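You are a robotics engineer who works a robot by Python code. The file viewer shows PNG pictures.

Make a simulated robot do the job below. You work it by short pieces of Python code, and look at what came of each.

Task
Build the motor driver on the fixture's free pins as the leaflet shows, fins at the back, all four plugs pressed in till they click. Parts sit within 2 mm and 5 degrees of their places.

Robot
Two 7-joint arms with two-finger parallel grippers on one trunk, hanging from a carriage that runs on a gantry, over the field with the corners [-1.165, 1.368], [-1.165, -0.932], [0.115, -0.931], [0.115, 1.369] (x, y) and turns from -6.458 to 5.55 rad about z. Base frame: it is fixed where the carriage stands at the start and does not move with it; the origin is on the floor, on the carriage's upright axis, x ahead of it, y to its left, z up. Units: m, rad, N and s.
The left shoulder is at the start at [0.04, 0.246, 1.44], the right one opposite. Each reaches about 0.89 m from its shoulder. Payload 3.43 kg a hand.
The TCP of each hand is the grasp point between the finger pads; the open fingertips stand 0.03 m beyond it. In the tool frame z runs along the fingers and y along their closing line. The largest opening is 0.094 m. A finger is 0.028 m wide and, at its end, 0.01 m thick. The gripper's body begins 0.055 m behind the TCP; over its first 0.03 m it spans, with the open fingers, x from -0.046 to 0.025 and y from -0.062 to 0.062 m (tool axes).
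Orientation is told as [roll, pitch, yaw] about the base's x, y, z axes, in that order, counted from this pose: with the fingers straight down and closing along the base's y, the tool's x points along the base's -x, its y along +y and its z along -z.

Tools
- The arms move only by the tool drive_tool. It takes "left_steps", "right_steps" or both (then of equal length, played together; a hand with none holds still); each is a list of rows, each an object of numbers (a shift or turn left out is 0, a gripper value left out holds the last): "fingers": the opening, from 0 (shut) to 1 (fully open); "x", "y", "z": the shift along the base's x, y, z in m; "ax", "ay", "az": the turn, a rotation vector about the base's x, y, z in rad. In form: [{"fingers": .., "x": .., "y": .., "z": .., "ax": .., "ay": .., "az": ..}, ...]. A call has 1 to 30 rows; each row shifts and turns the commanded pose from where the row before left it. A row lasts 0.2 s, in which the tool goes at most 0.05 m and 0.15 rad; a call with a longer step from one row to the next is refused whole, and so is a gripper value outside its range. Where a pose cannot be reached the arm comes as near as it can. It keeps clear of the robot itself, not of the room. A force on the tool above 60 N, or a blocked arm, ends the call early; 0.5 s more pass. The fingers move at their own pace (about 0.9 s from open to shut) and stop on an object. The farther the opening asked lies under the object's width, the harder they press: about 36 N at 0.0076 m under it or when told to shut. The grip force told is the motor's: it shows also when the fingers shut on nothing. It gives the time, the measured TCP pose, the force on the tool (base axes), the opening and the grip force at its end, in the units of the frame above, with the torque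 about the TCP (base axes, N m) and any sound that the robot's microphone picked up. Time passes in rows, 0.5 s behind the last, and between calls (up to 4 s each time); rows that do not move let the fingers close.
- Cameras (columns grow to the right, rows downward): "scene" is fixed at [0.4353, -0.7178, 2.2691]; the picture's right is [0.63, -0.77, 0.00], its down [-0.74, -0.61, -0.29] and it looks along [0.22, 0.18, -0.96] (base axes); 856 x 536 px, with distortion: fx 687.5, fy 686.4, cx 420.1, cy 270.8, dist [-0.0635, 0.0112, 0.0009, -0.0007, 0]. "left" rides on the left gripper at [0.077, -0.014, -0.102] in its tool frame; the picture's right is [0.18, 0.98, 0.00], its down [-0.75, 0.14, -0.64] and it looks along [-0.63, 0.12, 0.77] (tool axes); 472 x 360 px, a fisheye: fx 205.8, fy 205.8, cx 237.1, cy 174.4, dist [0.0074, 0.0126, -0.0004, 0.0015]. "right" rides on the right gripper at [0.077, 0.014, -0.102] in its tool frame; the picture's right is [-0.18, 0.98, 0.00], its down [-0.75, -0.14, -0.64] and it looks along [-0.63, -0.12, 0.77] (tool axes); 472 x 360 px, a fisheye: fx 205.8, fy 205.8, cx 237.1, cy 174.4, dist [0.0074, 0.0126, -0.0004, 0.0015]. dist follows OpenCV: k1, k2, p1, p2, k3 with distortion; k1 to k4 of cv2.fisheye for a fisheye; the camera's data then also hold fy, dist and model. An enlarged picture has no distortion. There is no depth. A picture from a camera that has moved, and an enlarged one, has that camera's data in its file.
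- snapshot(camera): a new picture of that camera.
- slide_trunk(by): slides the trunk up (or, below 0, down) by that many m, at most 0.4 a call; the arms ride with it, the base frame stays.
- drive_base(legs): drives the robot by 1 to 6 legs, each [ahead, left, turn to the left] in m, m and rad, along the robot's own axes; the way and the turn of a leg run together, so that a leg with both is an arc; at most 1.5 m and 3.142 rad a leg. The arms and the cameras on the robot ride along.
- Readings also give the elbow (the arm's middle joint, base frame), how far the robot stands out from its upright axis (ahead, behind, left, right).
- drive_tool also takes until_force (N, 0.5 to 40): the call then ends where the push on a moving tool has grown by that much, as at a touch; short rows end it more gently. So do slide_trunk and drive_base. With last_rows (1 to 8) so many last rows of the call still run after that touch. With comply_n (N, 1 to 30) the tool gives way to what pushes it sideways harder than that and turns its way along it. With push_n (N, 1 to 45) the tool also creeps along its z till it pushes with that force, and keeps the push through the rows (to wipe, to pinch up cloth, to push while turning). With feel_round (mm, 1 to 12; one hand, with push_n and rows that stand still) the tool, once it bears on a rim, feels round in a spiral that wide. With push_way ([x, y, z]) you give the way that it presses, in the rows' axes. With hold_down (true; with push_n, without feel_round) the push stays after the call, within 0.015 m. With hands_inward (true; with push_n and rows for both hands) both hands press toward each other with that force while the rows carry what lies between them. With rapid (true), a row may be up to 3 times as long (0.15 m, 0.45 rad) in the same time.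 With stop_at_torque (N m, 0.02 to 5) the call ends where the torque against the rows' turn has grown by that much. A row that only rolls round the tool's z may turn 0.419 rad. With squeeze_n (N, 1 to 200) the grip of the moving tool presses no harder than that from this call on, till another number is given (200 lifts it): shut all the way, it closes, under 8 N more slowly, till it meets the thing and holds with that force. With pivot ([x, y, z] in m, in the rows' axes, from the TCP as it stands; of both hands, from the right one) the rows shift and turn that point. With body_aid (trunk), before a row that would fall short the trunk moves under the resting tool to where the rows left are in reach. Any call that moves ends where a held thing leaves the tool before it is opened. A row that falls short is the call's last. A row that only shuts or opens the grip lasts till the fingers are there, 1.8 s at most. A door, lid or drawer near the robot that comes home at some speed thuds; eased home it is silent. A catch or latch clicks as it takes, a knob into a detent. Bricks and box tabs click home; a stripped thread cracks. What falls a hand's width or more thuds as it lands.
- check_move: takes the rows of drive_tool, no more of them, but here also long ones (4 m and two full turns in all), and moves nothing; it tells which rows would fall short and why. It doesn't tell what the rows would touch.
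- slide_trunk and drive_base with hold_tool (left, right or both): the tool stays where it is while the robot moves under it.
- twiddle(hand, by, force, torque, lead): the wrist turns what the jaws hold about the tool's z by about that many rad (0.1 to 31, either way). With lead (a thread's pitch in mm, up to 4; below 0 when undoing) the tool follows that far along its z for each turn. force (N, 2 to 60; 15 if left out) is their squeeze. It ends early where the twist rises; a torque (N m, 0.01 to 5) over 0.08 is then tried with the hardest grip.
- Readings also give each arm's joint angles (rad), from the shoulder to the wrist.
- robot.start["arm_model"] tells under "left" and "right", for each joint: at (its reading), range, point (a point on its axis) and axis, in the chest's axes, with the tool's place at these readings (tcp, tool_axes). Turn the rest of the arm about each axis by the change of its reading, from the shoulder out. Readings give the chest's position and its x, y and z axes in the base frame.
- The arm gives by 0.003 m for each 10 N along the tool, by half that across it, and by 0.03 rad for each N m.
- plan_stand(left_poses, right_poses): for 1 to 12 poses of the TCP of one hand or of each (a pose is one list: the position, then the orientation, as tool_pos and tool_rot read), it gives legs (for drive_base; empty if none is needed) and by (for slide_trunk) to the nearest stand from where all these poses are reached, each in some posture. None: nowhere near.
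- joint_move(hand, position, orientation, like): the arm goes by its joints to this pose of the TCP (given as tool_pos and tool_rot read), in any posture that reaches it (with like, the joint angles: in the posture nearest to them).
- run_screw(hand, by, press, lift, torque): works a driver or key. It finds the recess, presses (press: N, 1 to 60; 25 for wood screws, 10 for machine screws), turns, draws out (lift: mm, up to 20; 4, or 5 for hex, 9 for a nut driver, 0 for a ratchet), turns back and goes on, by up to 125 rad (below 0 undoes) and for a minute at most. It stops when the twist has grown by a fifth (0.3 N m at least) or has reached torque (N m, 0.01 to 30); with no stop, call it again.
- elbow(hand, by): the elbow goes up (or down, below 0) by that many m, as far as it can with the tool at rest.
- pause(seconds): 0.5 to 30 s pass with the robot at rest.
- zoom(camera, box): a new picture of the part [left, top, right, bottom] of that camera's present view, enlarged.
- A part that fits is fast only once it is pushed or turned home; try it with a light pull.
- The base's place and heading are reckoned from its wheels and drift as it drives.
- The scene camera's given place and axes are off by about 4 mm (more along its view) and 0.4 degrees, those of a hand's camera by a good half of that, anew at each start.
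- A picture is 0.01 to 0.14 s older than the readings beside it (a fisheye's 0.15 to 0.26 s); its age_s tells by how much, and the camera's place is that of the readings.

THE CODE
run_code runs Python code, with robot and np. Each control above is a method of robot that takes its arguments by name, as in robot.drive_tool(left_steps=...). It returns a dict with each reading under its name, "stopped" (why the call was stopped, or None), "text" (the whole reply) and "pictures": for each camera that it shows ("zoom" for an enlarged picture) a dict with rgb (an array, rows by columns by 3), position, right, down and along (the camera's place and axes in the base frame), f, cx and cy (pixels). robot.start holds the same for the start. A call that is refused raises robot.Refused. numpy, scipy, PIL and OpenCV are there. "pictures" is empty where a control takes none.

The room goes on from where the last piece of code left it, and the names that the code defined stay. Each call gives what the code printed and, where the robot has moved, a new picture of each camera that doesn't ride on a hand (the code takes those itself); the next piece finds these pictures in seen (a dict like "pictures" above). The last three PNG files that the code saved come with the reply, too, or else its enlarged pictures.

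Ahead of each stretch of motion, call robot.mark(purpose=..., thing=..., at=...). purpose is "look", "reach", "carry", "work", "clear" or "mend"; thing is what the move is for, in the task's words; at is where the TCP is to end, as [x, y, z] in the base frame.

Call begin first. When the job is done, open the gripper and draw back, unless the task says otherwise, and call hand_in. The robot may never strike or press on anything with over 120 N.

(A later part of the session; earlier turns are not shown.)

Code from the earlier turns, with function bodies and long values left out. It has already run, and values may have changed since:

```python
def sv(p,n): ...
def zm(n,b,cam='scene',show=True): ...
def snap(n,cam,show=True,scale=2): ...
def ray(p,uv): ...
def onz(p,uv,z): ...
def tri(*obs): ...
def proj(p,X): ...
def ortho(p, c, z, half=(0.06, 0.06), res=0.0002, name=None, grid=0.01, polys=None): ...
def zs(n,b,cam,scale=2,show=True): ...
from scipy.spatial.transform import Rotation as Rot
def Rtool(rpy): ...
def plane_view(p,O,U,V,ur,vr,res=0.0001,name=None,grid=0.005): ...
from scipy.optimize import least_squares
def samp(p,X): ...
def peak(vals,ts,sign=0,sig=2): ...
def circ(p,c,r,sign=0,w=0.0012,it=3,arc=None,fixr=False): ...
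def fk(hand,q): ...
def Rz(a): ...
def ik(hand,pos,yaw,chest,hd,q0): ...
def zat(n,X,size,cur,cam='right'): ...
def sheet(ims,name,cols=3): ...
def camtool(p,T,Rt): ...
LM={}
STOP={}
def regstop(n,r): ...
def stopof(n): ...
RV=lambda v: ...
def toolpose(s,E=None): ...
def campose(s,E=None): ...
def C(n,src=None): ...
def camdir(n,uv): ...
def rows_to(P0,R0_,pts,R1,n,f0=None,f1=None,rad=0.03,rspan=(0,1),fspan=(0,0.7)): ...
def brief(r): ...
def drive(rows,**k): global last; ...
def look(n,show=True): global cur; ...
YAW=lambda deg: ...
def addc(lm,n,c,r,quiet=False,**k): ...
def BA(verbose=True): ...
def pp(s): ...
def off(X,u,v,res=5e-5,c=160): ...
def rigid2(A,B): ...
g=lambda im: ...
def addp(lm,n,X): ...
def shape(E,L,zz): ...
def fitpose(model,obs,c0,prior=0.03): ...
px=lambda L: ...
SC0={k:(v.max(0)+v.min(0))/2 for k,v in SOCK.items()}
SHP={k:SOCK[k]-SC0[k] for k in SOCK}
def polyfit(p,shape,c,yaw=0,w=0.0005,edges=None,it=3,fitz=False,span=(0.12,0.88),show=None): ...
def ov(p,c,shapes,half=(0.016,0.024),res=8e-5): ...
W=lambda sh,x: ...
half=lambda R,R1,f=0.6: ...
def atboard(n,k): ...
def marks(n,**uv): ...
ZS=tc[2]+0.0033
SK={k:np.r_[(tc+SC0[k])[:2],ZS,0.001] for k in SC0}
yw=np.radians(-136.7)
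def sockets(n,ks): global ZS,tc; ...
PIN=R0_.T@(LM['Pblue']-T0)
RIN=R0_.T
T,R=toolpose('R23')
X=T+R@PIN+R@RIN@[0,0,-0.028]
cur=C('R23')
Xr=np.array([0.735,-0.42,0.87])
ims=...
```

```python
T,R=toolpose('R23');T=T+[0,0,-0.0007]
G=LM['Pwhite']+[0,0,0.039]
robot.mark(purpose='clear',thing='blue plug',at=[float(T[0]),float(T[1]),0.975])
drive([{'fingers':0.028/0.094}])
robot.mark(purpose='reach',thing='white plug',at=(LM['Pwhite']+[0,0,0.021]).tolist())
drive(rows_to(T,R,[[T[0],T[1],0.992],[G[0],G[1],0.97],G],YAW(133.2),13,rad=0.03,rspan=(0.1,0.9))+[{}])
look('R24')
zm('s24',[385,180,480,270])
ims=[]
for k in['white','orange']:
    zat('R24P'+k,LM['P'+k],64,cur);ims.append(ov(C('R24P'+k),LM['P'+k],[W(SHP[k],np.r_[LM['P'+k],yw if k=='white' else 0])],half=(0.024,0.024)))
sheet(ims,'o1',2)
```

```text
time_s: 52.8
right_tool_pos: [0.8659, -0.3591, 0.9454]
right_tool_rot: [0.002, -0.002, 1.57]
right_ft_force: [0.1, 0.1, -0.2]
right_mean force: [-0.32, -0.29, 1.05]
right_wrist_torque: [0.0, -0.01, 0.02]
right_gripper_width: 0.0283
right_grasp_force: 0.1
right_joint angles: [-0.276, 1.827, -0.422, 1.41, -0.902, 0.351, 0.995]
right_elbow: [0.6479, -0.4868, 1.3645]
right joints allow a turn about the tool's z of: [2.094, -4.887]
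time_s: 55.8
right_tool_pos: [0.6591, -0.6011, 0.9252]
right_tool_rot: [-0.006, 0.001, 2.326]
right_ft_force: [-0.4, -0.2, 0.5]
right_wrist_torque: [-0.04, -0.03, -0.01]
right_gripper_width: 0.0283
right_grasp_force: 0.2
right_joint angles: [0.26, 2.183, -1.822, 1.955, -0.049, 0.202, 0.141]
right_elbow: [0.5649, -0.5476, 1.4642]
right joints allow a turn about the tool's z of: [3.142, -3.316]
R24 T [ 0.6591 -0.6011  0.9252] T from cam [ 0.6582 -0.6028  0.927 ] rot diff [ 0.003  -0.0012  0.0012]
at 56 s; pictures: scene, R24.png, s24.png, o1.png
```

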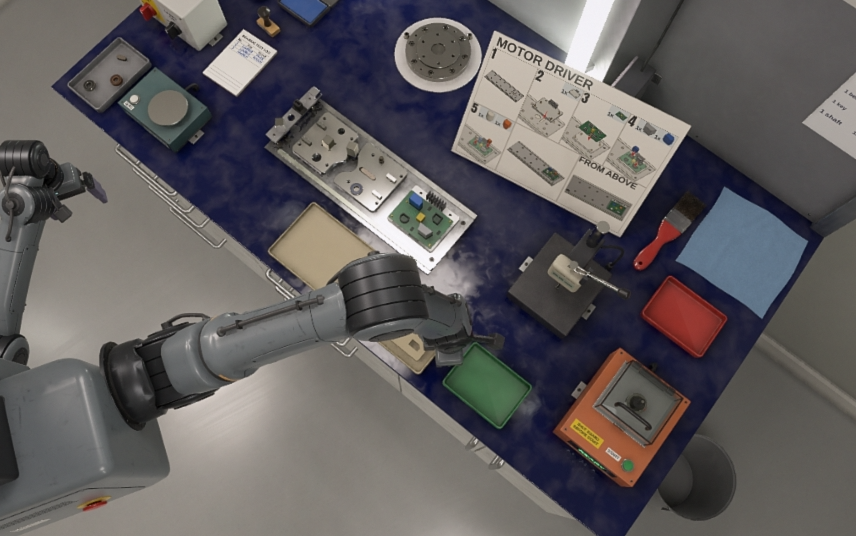

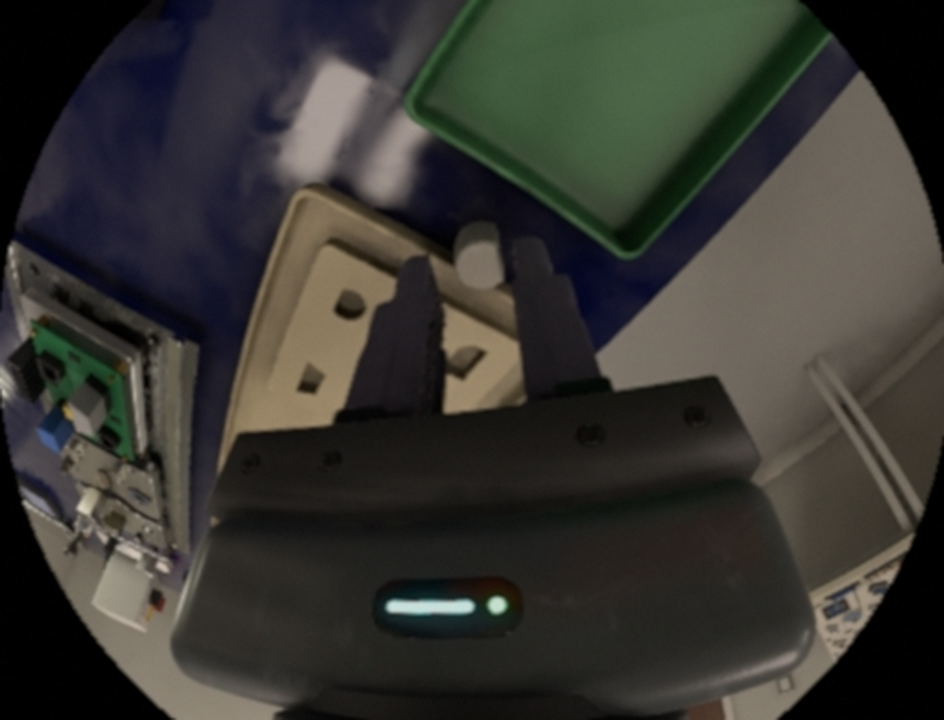

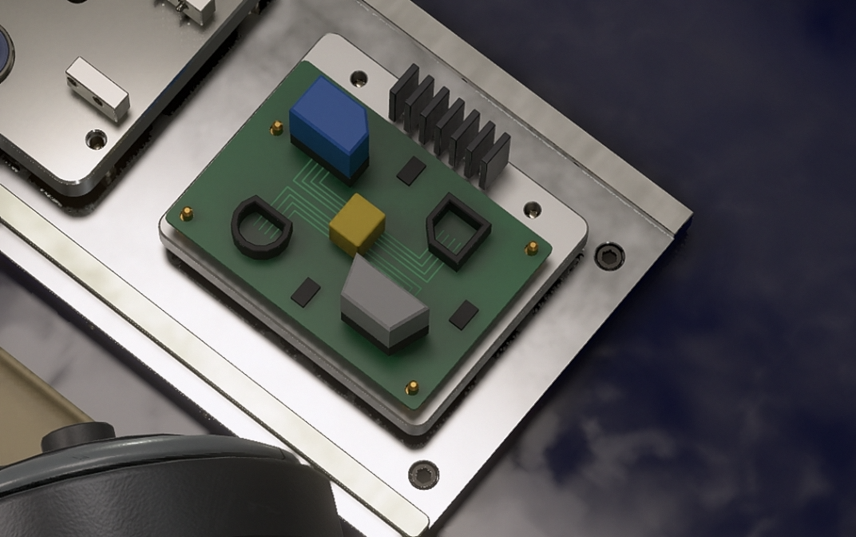

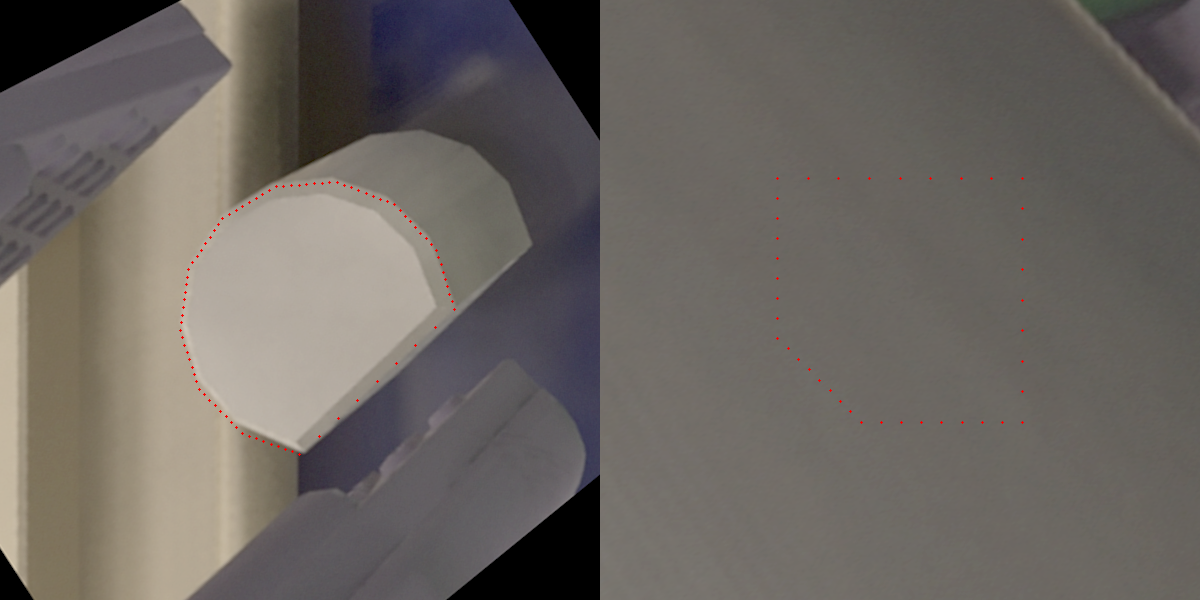

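```python
x,e=polyfit(C('R24Pwhite'),SHP['white'],LM['Pwhite'],yw,w=0.0003);print(x,np.degrees(x[3]),e);addp('Pwhite','R24Pwhite',x[:3])
T,R=pp('R24');G=x[:3]+[0,0,0.0207]
robot.mark(purpose='reach',thing='white plug',at=G.tolist())
drive(rows_to(T,R,[G],half(R,YAW(133.2)),3)+[{'fingers':0.0}])
look('R25',show=False)
k='white';zat('R25P'+k,LM['P'+k],72,cur);xw=np.r_[LM['P'+k],yw]
ov(C('R25P'+k),LM['P'+k],[W(SHP[k],xw),W(SHP[k],xw-[0,0,0.017,0])],half=(0.024,0.024),res=5e-5).save('o1.png')
sheet([g(zat('R25a',[0.824,-0.414,0.91],30,cur)['rgb']),g(zat('R25b',[0.866,-0.36,0.91],30,cur)['rgb'])],'o2')
```

```text
[ 0.6592 -0.6024  0.8869 -2.4173] -138.50256889931023 0.0741822512841657
R24 tool [ 0.6587 -0.602   0.9261] tilt/yaw [ 0.0019 -0.0045  2.3254]
time_s: 57.8
right_tool_pos: [0.6591, -0.603, 0.9073]
right_tool_rot: [-0.004, 0.005, 2.326]
right_ft_force: [-0.8, -0.4, -0.8]
right_wrist_torque: [-0.02, -0.02, 0.01]
right_gripper_width: 0.0173
right_grasp_force: 35.9
right_joint angles: [0.271, 2.129, -1.843, 1.925, -0.037, 0.178, 0.147]
right_elbow: [0.5754, -0.5525, 1.4457]
right joints allow a turn about the tool's z of: [3.142, -3.316]
R25 T [ 0.6591 -0.603   0.9073] T from cam [ 0.6573 -0.6029  0.9087] rot diff [-0.0001 -0.0021  0.0022]
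at 58 s; pictures: scene, o1.png, o2.png
```

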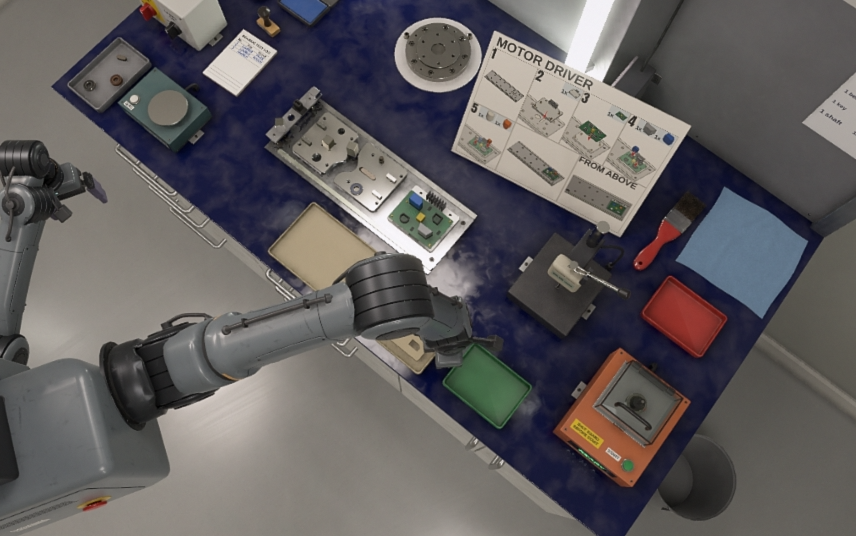

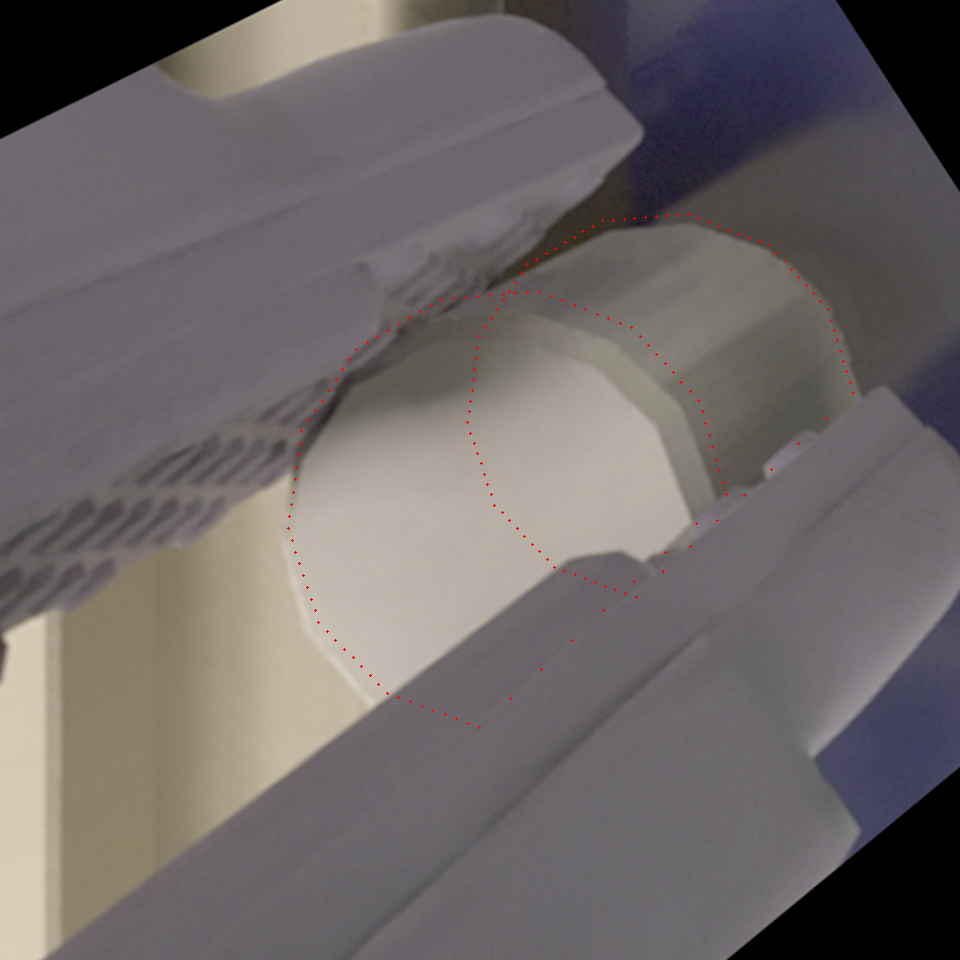

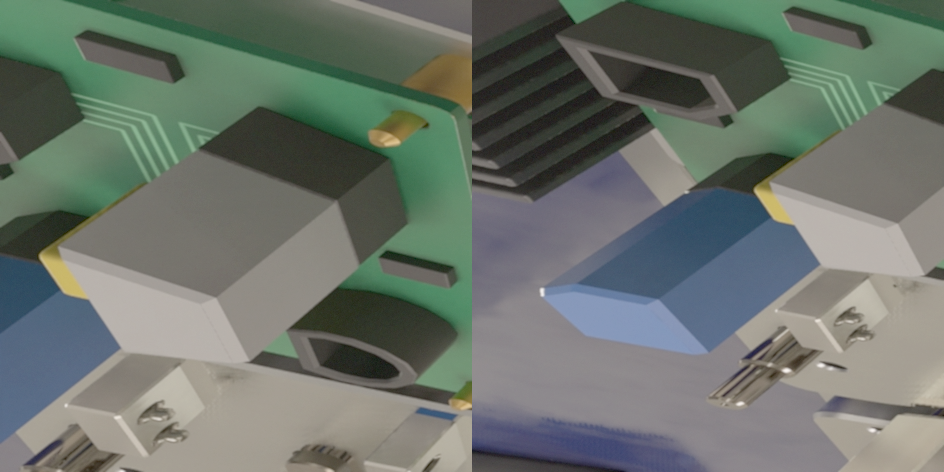

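```python
def prism(p,shape,x,h,top,bot,free,w=0.0005,it=3,prior=None):
    # x: centre of top outline (3), tilt (2), yaw, h ; free: indices that are fitted
    v0=np.r_[x,h].astype(float);n=len(shape);M=[];N=[];o_=np.array(p['position'])
    for lv,es in((0,top),(1,bot)):
        for i in es:
            a,b=shape[i],shape[(i+1)%n];Ln=np.linalg.norm(b-a);t=(b-a)/Ln
            for s in np.linspace(0.12,0.88,max(3,int(Ln/0.0005))): M.append(np.r_[(a+s*(b-a))[:2],-lv]);N.append([t[1],-t[0],0])
    M=np.array(M);N=np.array(N)
    def pts(v): Rp=RV([v[3],v[4],0])@Rz(v[5]);return (M*[1,1,v[6]])@Rp.T+v[:3],N@Rp.T
    vi=v0.copy()
    for k in range(it):
        Mw,Nw=pts(v0);ts=np.linspace(-w,w,31);t,s=peak(samp(p,Mw[:,None]+Nw[:,None]*ts[None,:,None]),ts);Q=Mw+Nw*t[:,None]
        def f(u):
            v=v0.copy();v[free]=u;Mv,Nv=pts(v);Qz=o_+(Q-o_)*((Mv[:,2:]-o_[2])/(Q[:,2:]-o_[2]))
            r=((Qz-Mv)*Nv).sum(1)*1000
            return r
        o=least_squares(f,v0[free],loss='cauchy',f_scale=0.08,x_scale=np.array([.001,.001,.001,.05,.05,.05,.001])[free]);v0[free]=o.x;w=max(0.00025,w*0.6)
    return v0,np.median(np.abs(o.fun))
def PW(sh,v): Rp=RV([v[3],v[4],0])@Rz(v[5]);return [sh@Rp.T+v[:3],(sh-[0,0,v[6]])@Rp.T+v[:3]]
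# refine the outline's size from the near-vertical view
for rr,ff in[(0.011,0.007),(0.01085,0.007),(0.0109,0.0071),(0.0109,0.0072),(0.0108,0.0071)]:
    a0=np.arccos(ff/rr);an=-a0-(2*np.pi-2*a0)/10*np.arange(11);sh=np.c_[rr*np.cos(an)+(rr-ff)/2,rr*np.sin(an),0*an]
    print(rr,ff,polyfit(C('R19Pwhite'),sh,LM['Pwhite'],yw,w=0.0003))
ims=[ov(C('R19Pwhite'),LM['Pwhite'],[],half=(0.014,0.014),res=4e-5)]
v,e=prism(C('R24Pwhite'),SHP['white'],np.r_[LM['Pwhite'],0,0,yw],0.019,range(11),[6,7,8,9],[0,1,5,6]);print(v,e)
ims.append(ov(C('R24Pwhite'),LM['Pwhite']+[0.002,-0.004,0],PW(SHP['white'],v),half=(0.014,0.016),res=4e-5))
sheet(ims,'o1')
```

```text
0.011 0.007 (array([ 0.6587, -0.6023,  0.8869, -2.3469]), np.float64(0.0649342536475952))
0.01085 0.007 (array([ 0.6588, -0.6023,  0.8869, -2.3368]), np.float64(0.06588231049703541))
0.0109 0.0071 (array([ 0.6587, -0.6023,  0.8869, -2.3249]), np.float64(0.08682849258354633))
0.0109 0.0072 (array([ 0.6587, -0.6024,  0.8869, -2.3422]), np.float64(0.08406458045708876))
0.0108 0.0071 (array([ 0.6588, -0.6023,  0.8869, -2.344 ]), np.float64(0.07347941629994743))
[ 0.659  -0.6022  0.8869  0.      0.     -2.3204  0.0189] 0.07070294358151186
at 58 s; pictures: o1.png
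```

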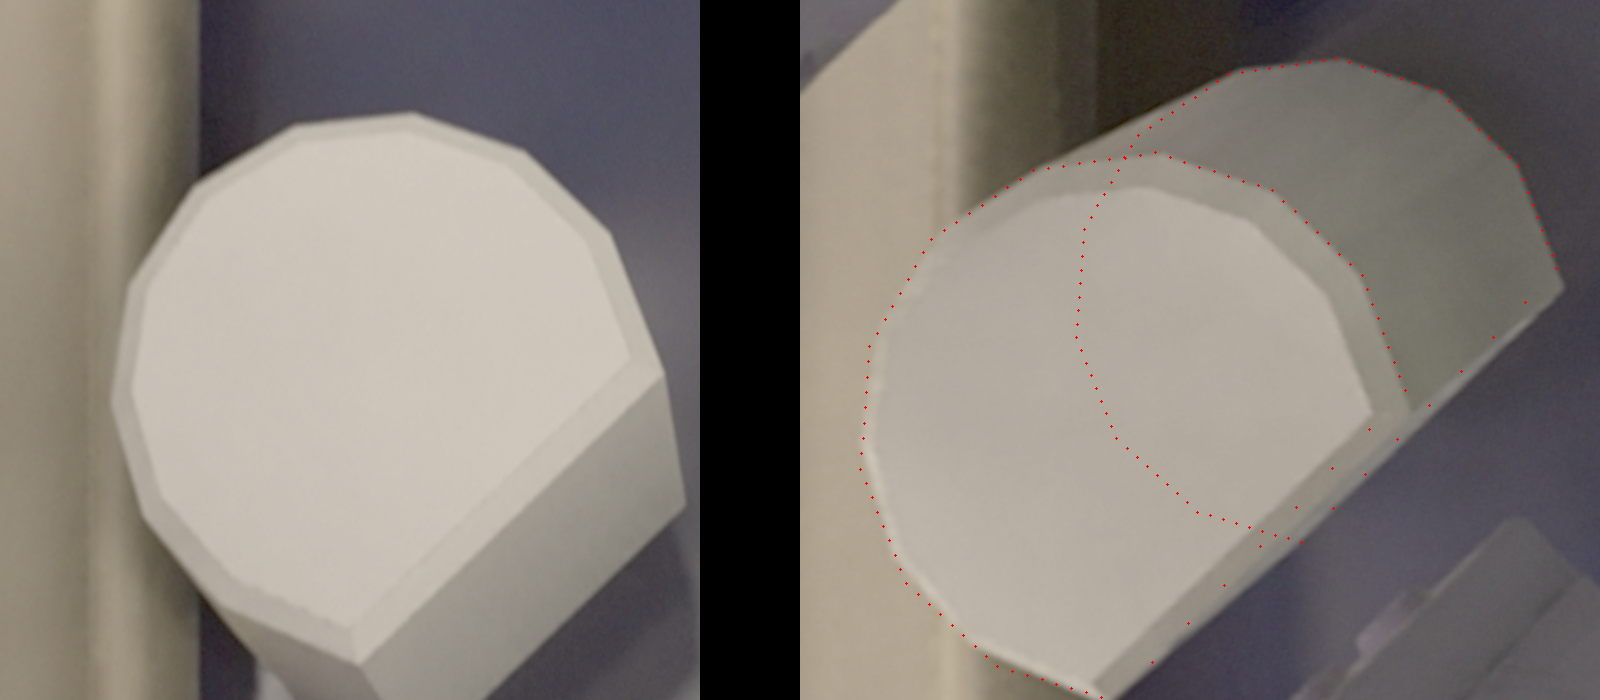

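```python
V=np.array([(359,665),(220,605),(144,520),(111,403),(127,286),(192,186),(294,125),(413,111),(526,149),(612,233),(664,376)],float)
V=np.c_[(350-V[:,1])*4e-5,(350-V[:,0])*4e-5,np.zeros(11)];yw=np.radians(-136.45);V=V@Rz(yw);V[:,1]-=np.delete(V,[1,9],0)[:,1].mean();V[1]=V[9]*[1,-1,1]
V=(V+V[::-1]*[1,-1,1])/2;V[:,0]-=(V[:,0].max()+V[:,0].min())/2;SHP['white']=V;print(V*1000)
x,e=polyfit(C('board'),V,(LM['bFL']+LM['bBR'])/2+[-0.024,0.0272,0.008],0,w=0.0004);print(x[:3]-(LM['bFL']+LM['bBR'])/2,x[3],e)
SC0['white']=np.r_[x[:2]-((LM['bFL']+LM['bBR'])/2)[:2],0]
for n in['plugs','R18Pwhite','R19Pwhite','R24Pwhite']:
    x,e=polyfit(C(n),V,LM['Pwhite']+[-0.0002,-0.0001,0],yw,w=0.0003);print(n,x,np.degrees(x[3]),e);addp('Pwhite',n,x[:3])
BA(False);print(LM['Pwhite'])
v,e=prism(C('R24Pwhite'),V,np.r_[LM['Pwhite'],0,0,yw],0.019,range(11),[6,7,8,9],[0,1,5,6],w=0.0003);print(v,e)
ims=[ov(C('R24Pwhite'),LM['Pwhite']+[0.002,-0.004,0],PW(V,v),half=(0.016,0.016),res=4e-5)];HW=v[6]
v,e=prism(C('R25Pwhite'),V,np.r_[LM['Pwhite']+[-0.0008,0.0005,0],0,0,yw],HW,[1,2,3,6,7,8,9],[6,7,8,9],[0,1,2,3,4],w=0.0005);print(v,e)
ims.append(ov(C('R25Pwhite'),LM['Pwhite']+[0.002,-0.004,0],PW(V,v),half=(0.016,0.016),res=4e-5))
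sheet(ims,'o1')
T,R=pp('R25');print(R.T@(v[:3]-T))
sockets('s24',['white','orange'])
```

```text
[[  9.2514  -8.4035   0.    ]
 [  3.6862 -10.8434   0.    ]
 [ -1.0052 -10.6496   0.    ]
 [ -5.2638  -8.4013   0.    ]
 [ -8.1762  -4.6393   0.    ]
 [ -9.2514   0.       0.    ]
 [ -8.1762   4.6393   0.    ]
 [ -5.2638   8.4013   0.    ]
 [ -1.0052  10.6496   0.    ]
 [  3.6862  10.8434   0.    ]
 [  9.2514   8.4035   0.    ]]
[-0.0237  0.0271  0.008 ] 0.005237841415134718 0.08831216588879873
plugs [ 0.6587 -0.6025  0.8869 -2.3691] -135.7417968305397 0.04506507408350427
R18Pwhite [ 0.6588 -0.6024  0.8869 -2.3769] -136.185562255312 0.03337590911853966
R19Pwhite [ 0.6586 -0.6025  0.8869 -2.3778] -136.2397866990552 0.03970179431409478
R24Pwhite [ 0.659  -0.6025  0.8869 -2.3916] -137.026523058755 0.08306569468032188
[ 0.6588 -0.6024  0.8867]
[ 0.6588 -0.6023  0.8867  0.      0.     -2.3647  0.0189] 0.0539373455195037
[ 0.6577 -0.6023  0.8873 -0.0078 -0.0021 -2.3815  0.0189] 0.041562858427750836
R25 tool [ 0.6582 -0.6029  0.908 ] tilt/yaw [-0.0008 -0.0053  2.3249]
[-0.0009  0.      0.0207]
white [ 0.8218 -0.3596  0.9076  0.001 ] moved [-0.3736  0.7643  0.     -6.5201]
orange [ 0.8655 -0.4141  0.9076  0.001 ] moved [-0.3645  0.3161  0.     -0.9109]
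at 58 s; pictures: o1.png
```

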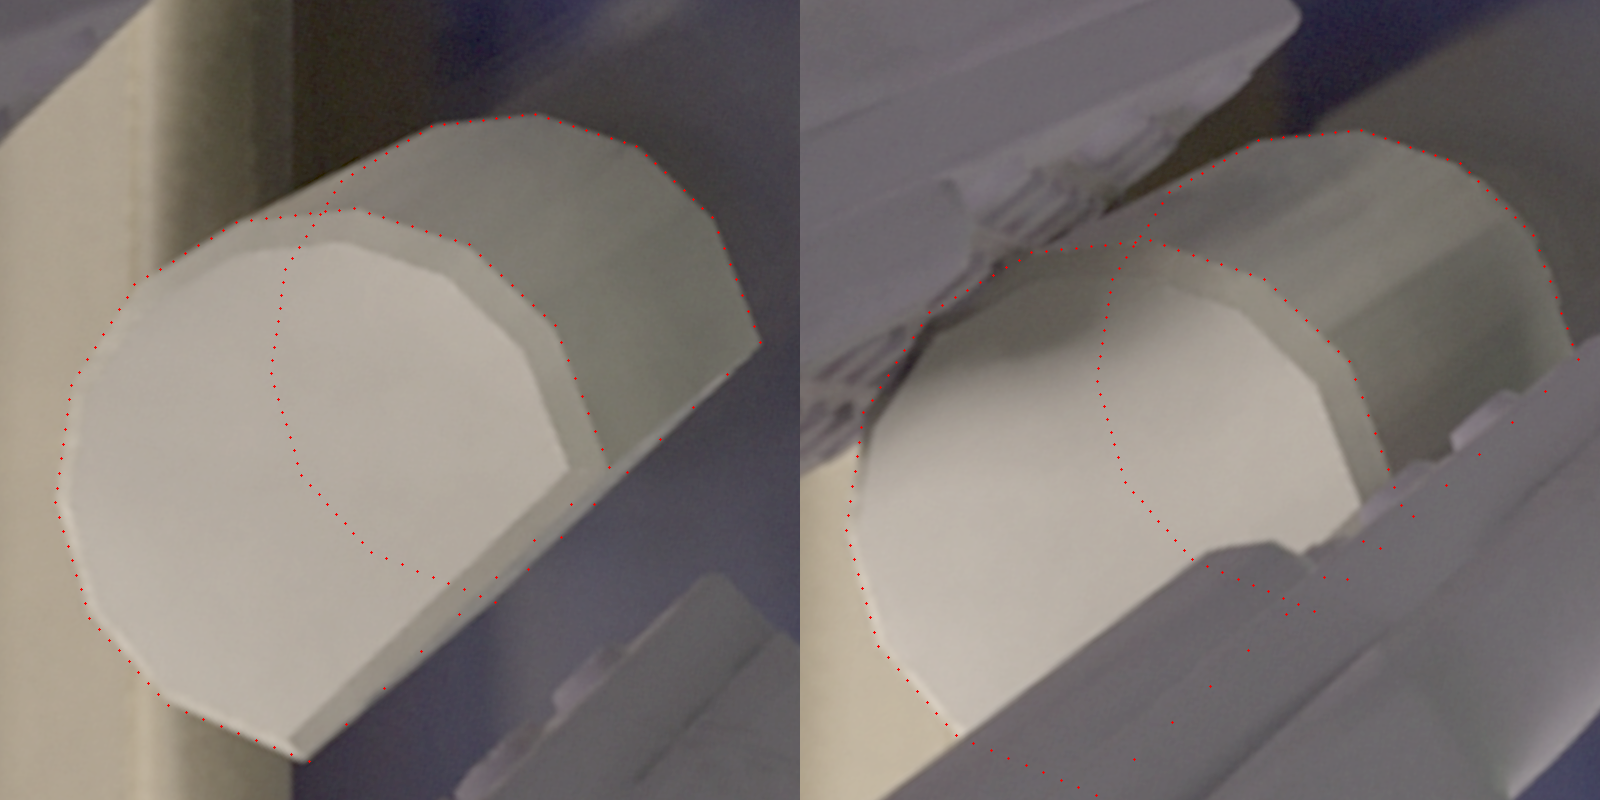

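```python
PIN=R.T@(v[:3]-T);RIN=R.T@RV([v[3]/2,v[4]/2,0])@Rz(v[5])
R1=Rz(-v[5])@R
H=np.r_[SK['white'][:2],ZS+0.030]-R1@PIN;print(H)
rows=rows_to(T,R,[[T[0],T[1],0.975],[H[0],H[1],0.992],H],R1,22,rad=0.035,rspan=(0.06,0.94))+[{}]
c=robot.check_move(right_steps=rows);print(c['text'])
```

```text
[ 0.8218 -0.3588  0.9583]
every row is in reach
at 58 s; pictures: scene
```

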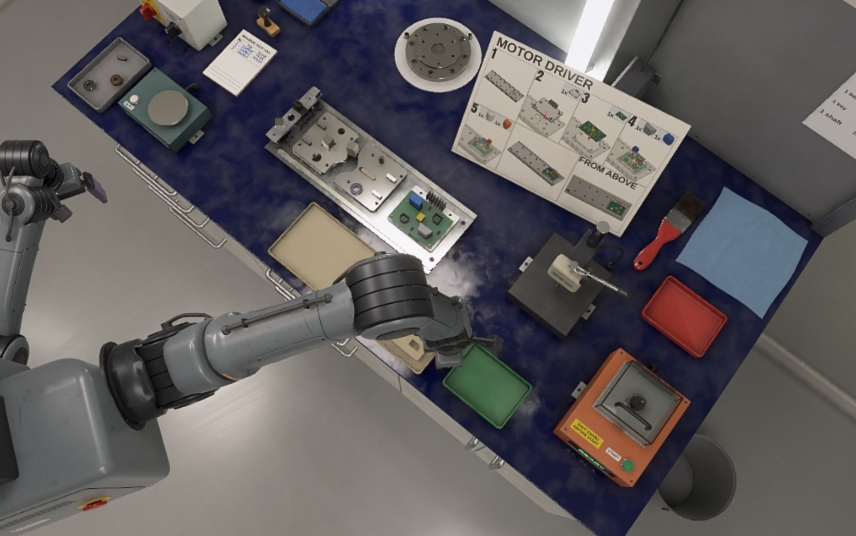

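```python
robot.mark(purpose='carry',thing='white plug to its socket',at=[float(H[0]),float(H[1]),0.948])
drive(rows)
look('R26')
def atboard(n,k,lms=('tFL','tBL','tFR','tBR','qBL','qBR','sF','sB'),h=0.019):
    T,R=toolpose(n);ims=[]
    for lm in lms:
        try: zat(n+lm,LM[lm],34,cur);ims.append(g(ortho(C(n+lm),LM[lm],LM[lm][2],(0.008,0.008),res=0.00005)))
        except Exception as e: print(lm,e);ims.append(np.zeros((320,320,3),np.uint8))
    sheet(ims,'o1',4)
    X=T+R@PIN;Rp=R@RIN;zat(n+'plug',X-[0,0,0.012],80,cur)
    print('to go by readings',SK[k][:3]-X-Rp@[0,0,-h-0.007],Rot.from_matrix(Rp).as_rotvec())
    ov(C(n+'plug'),SK[k][:3],[W(SHP[k],SK[k]),X+SHP[k]@Rp.T,X+(SHP[k]-[0,0,h])@Rp.T],half=(0.022,0.04),res=6e-5).save('o2.png')
atboard('R26','white')
```

```text
time_s: 62.6
right_tool_pos: [0.823, -0.3576, 0.958]
right_tool_rot: [0.004, 0.001, -1.582]
right_ft_force: [0.1, 0.1, -0.2]
right_wrist_torque: [0.02, -0.01, 0.01]
right_gripper_width: 0.0173
right_grasp_force: 35.4
right_joint angles: [-0.588, 2.279, -0.733, 1.696, -0.108, 0.445, -1.62]
right_elbow: [0.6406, -0.3792, 1.4583]
right joints allow a turn about the tool's z of: [5.061, -1.745]
R26 T [ 0.823  -0.3576  0.958 ] T from cam [ 0.8233 -0.3596  0.9581] rot diff [ 0.0011 -0.0032  0.0003]
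to go by readings [-0.0016 -0.0001 -0.0037] [-0.0003 -0.0076 -0.0053]
at 63 s; pictures: scene, R26.png, o1.png, o2.png
```

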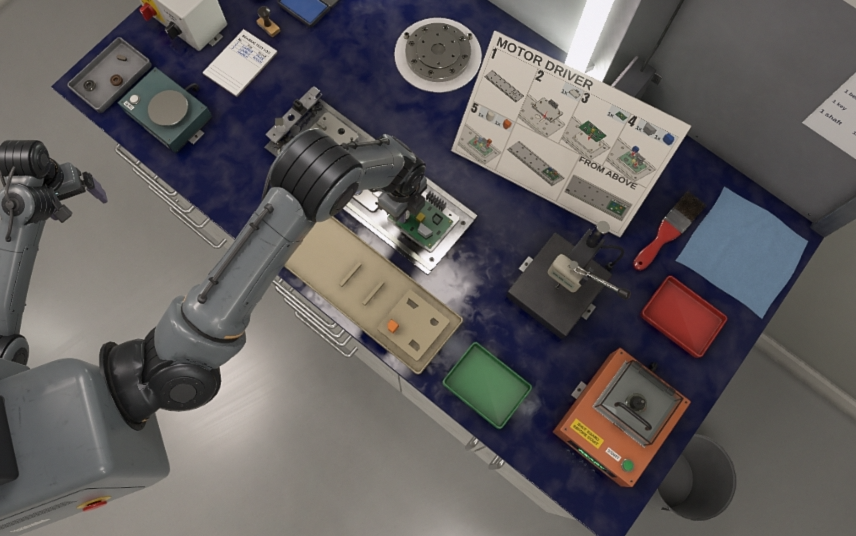

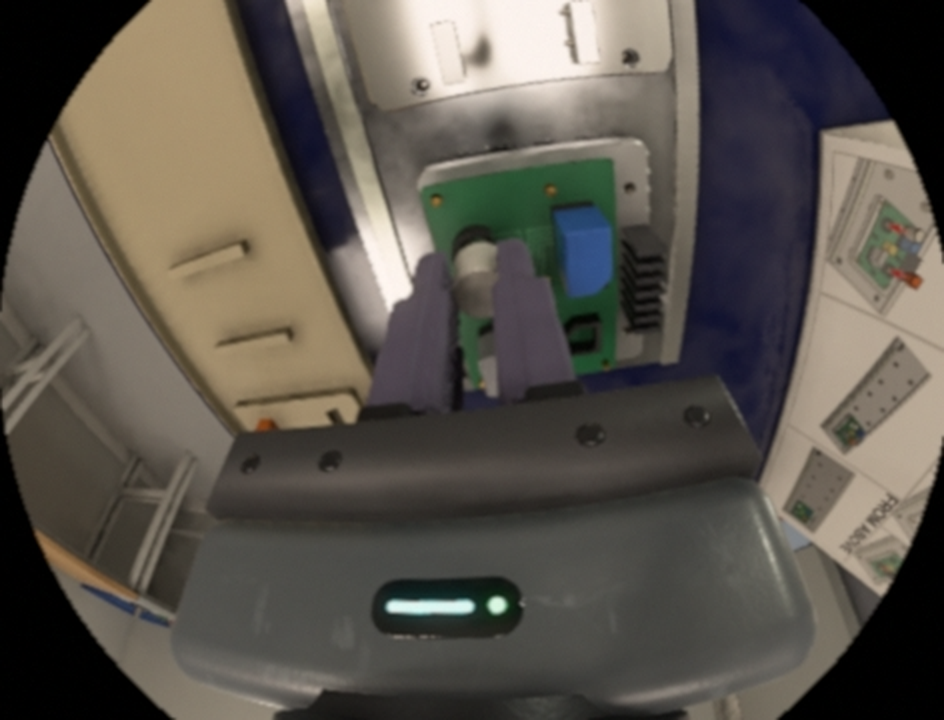

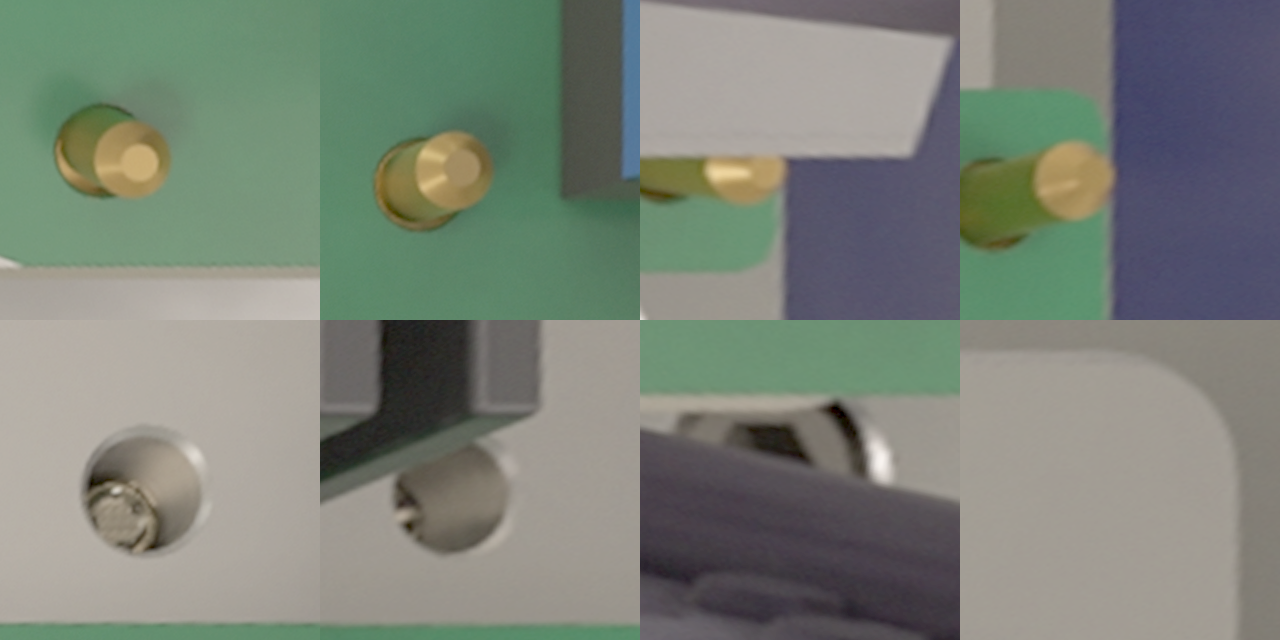

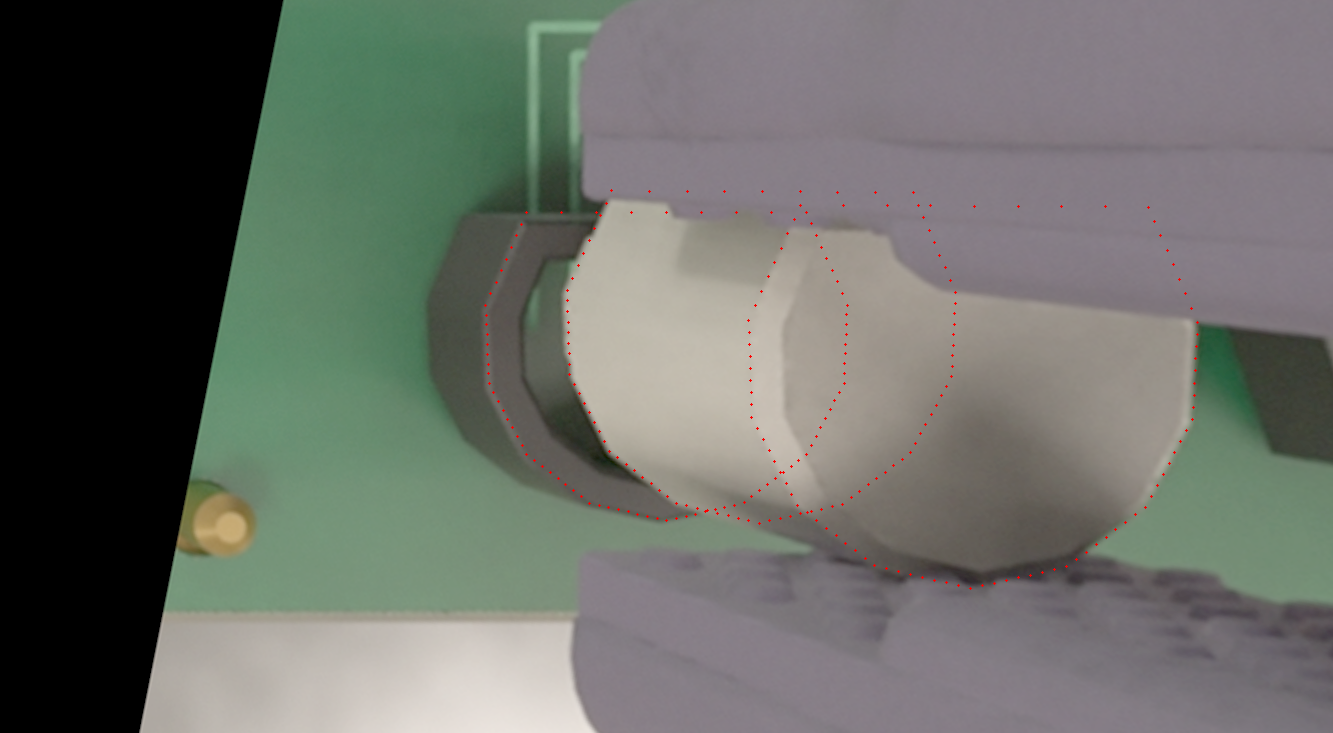

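```python
robot.mark(purpose='work',thing='white plug into its socket',at=[0.8216,-0.3586,0.948])
drive([{'x':-0.0014,'z':-0.0012},{'z':-0.0012},{}])
look('R27',show=False)
atboard('R27','white')
zm('s27',[385,195,450,255],show=False)
T,R=toolpose('R27');X=T+R@PIN;Rp=R@RIN;k='white'
ov(C('s27'),SK[k][:3],[W(SHP[k],SK[k]),X+SHP[k]@Rp.T,X+(SHP[k]-[0,0,0.019])@Rp.T],half=(0.02,0.02),res=5e-5).save('o3.png')
```

```text
time_s: 63.3
right_tool_pos: [0.8218, -0.3585, 0.9562]
right_tool_rot: [0.002, -0.001, -1.584]
right_ft_force: [0.8, -1.4, 0.8]
right_wrist_torque: [-0.01, -0.03, -0.01]
right_gripper_width: 0.0173
right_grasp_force: 36.0
right_joint angles: [-0.588, 2.278, -0.735, 1.702, -0.108, 0.44, -1.62]
right_elbow: [0.6406, -0.3792, 1.4583]
right joints allow a turn about the tool's z of: [5.061, -1.745]
R27 T [ 0.8218 -0.3585  0.9562] T from cam [ 0.8221 -0.3601  0.9573] rot diff [ 0.0013  0.0012 -0.0022]
to go by readings [-0.0004  0.0007 -0.0024] [-0.0024 -0.0078 -0.0061]
at 63 s; pictures: scene, o1.png, o2.png, o3.png
```

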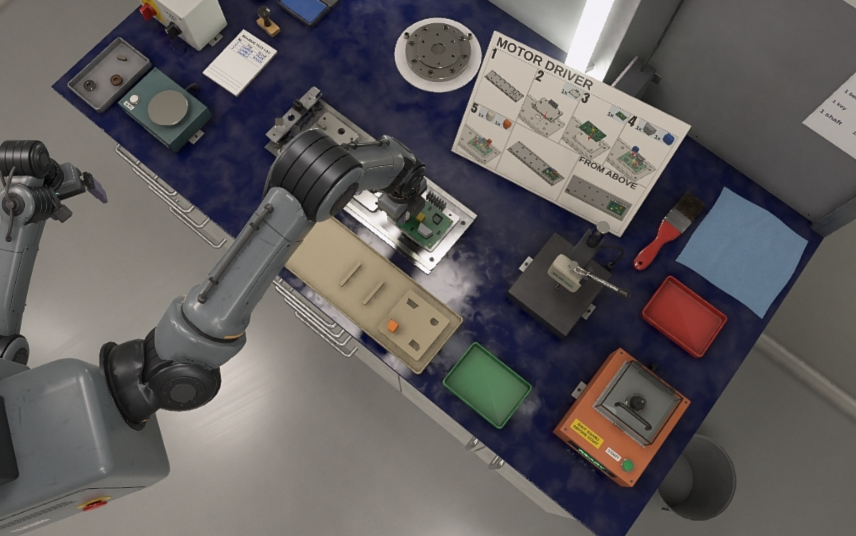

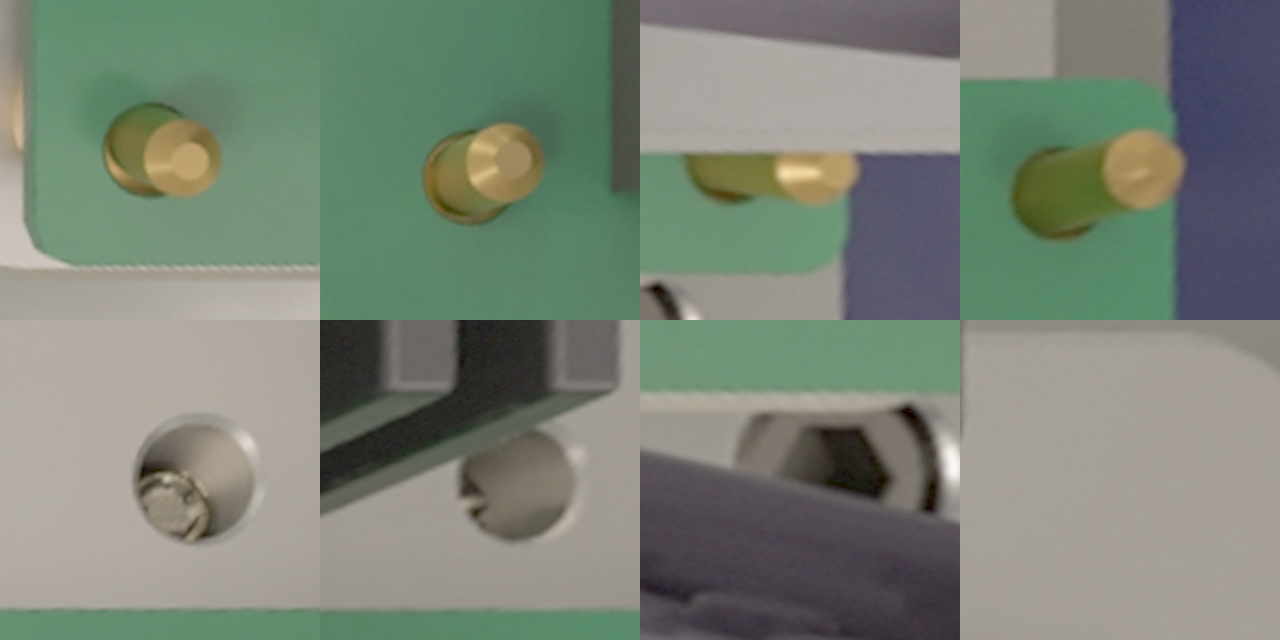

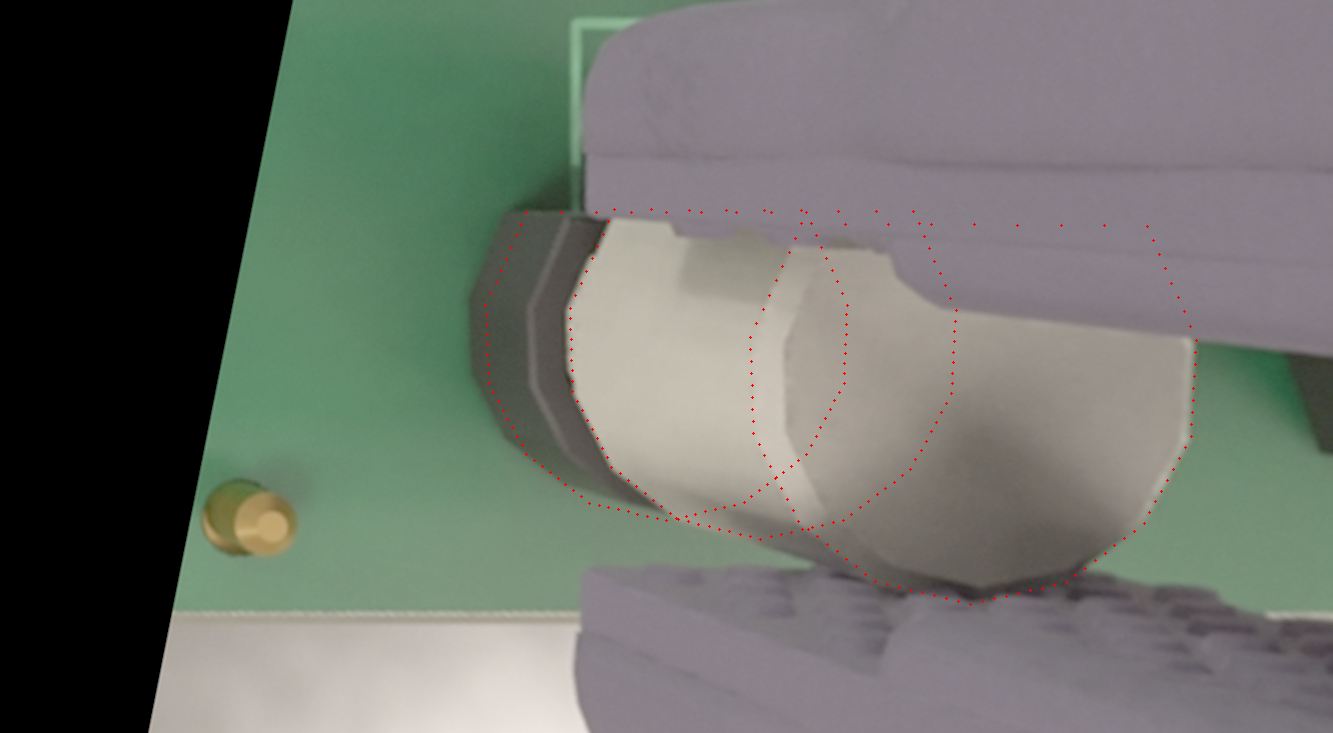

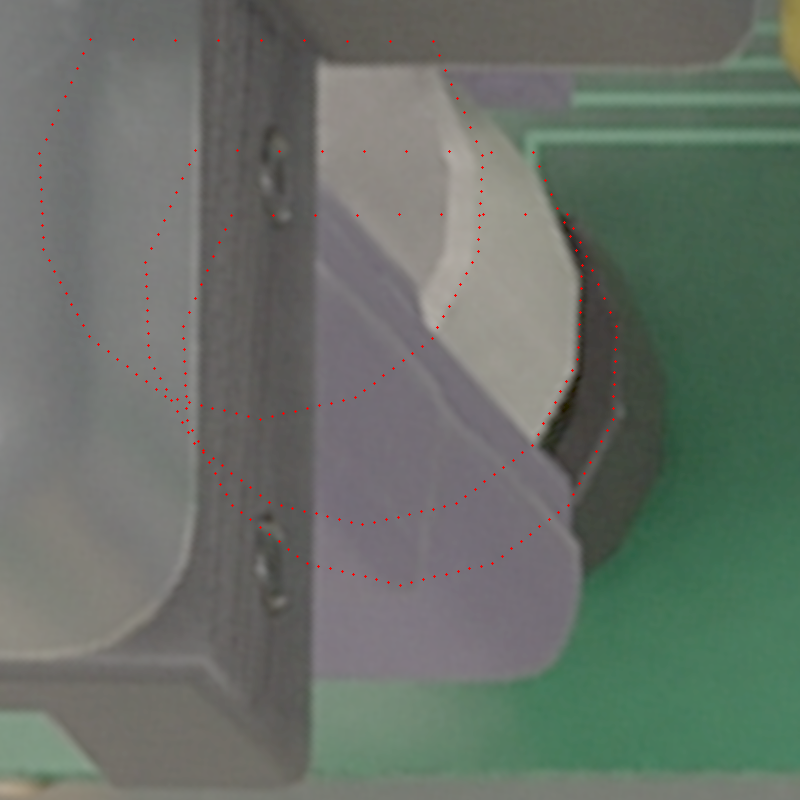

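```python
marks('R26',tFL=(140,161),tBL=(141,167),tBR=(136,180),qBL=(147,170),qBR=(136,174))
marks('R27',tFL=(190,160),tBL=(193,159),tBR=(209,166),tFR=(201,168),qBL=(199,158),qBR=(204,161))
BA(False);sockets('s24',['white','orange'])
ims=[]
for n in['R26','R27']:
    T,R=pp(n);X=T+R@PIN;Rp=R@RIN;p=C(n+'plug')
    x,e=polyfit(p,SHP[k],SK[k][:3],0,w=0.0007,edges=[6,7,8,9]);print(x,e,SK[k])
    print('to go',SK[k][:3]-X-Rp@[0,0,-0.026])
    shp=[W(SHP[k],SK[k]),X+SHP[k]@Rp.T,X+(SHP[k]-[0,0,0.019])@Rp.T]
ims=[ov(p,SK[k][:3],shp,half=(0.016,0.018),res=4.5e-5),ov(C('s27'),SK[k][:3],shp,half=(0.016,0.018),res=4.5e-5)]
sheet(ims,'o1')
```

```text
white [ 0.8217 -0.3598  0.9078  0.001 ] moved [-0.373   0.7678  0.     -6.4767]
orange [ 0.8655 -0.4142  0.9078  0.001 ] moved [-0.3627  0.3     0.     -1.7304]
R26 tool [ 0.8235 -0.3595  0.959 ] tilt/yaw [ 0.0005 -0.0014 -1.5788]
[ 0.8217 -0.3606  0.9078  0.0099] 0.034843353584319295 [ 0.8217 -0.3598  0.9078  0.001 ]
to go [-0.0019  0.0006 -0.0045]
R27 tool [ 0.822  -0.3582  0.9564] tilt/yaw [ 0.0009 -0.0023 -1.5797]
[ 0.8217 -0.3606  0.9078  0.0075] 0.032935667633553045 [ 0.8217 -0.3598  0.9078  0.001 ]
to go [-0.0005 -0.0007 -0.0019]
at 63 s; pictures: o1.png
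```

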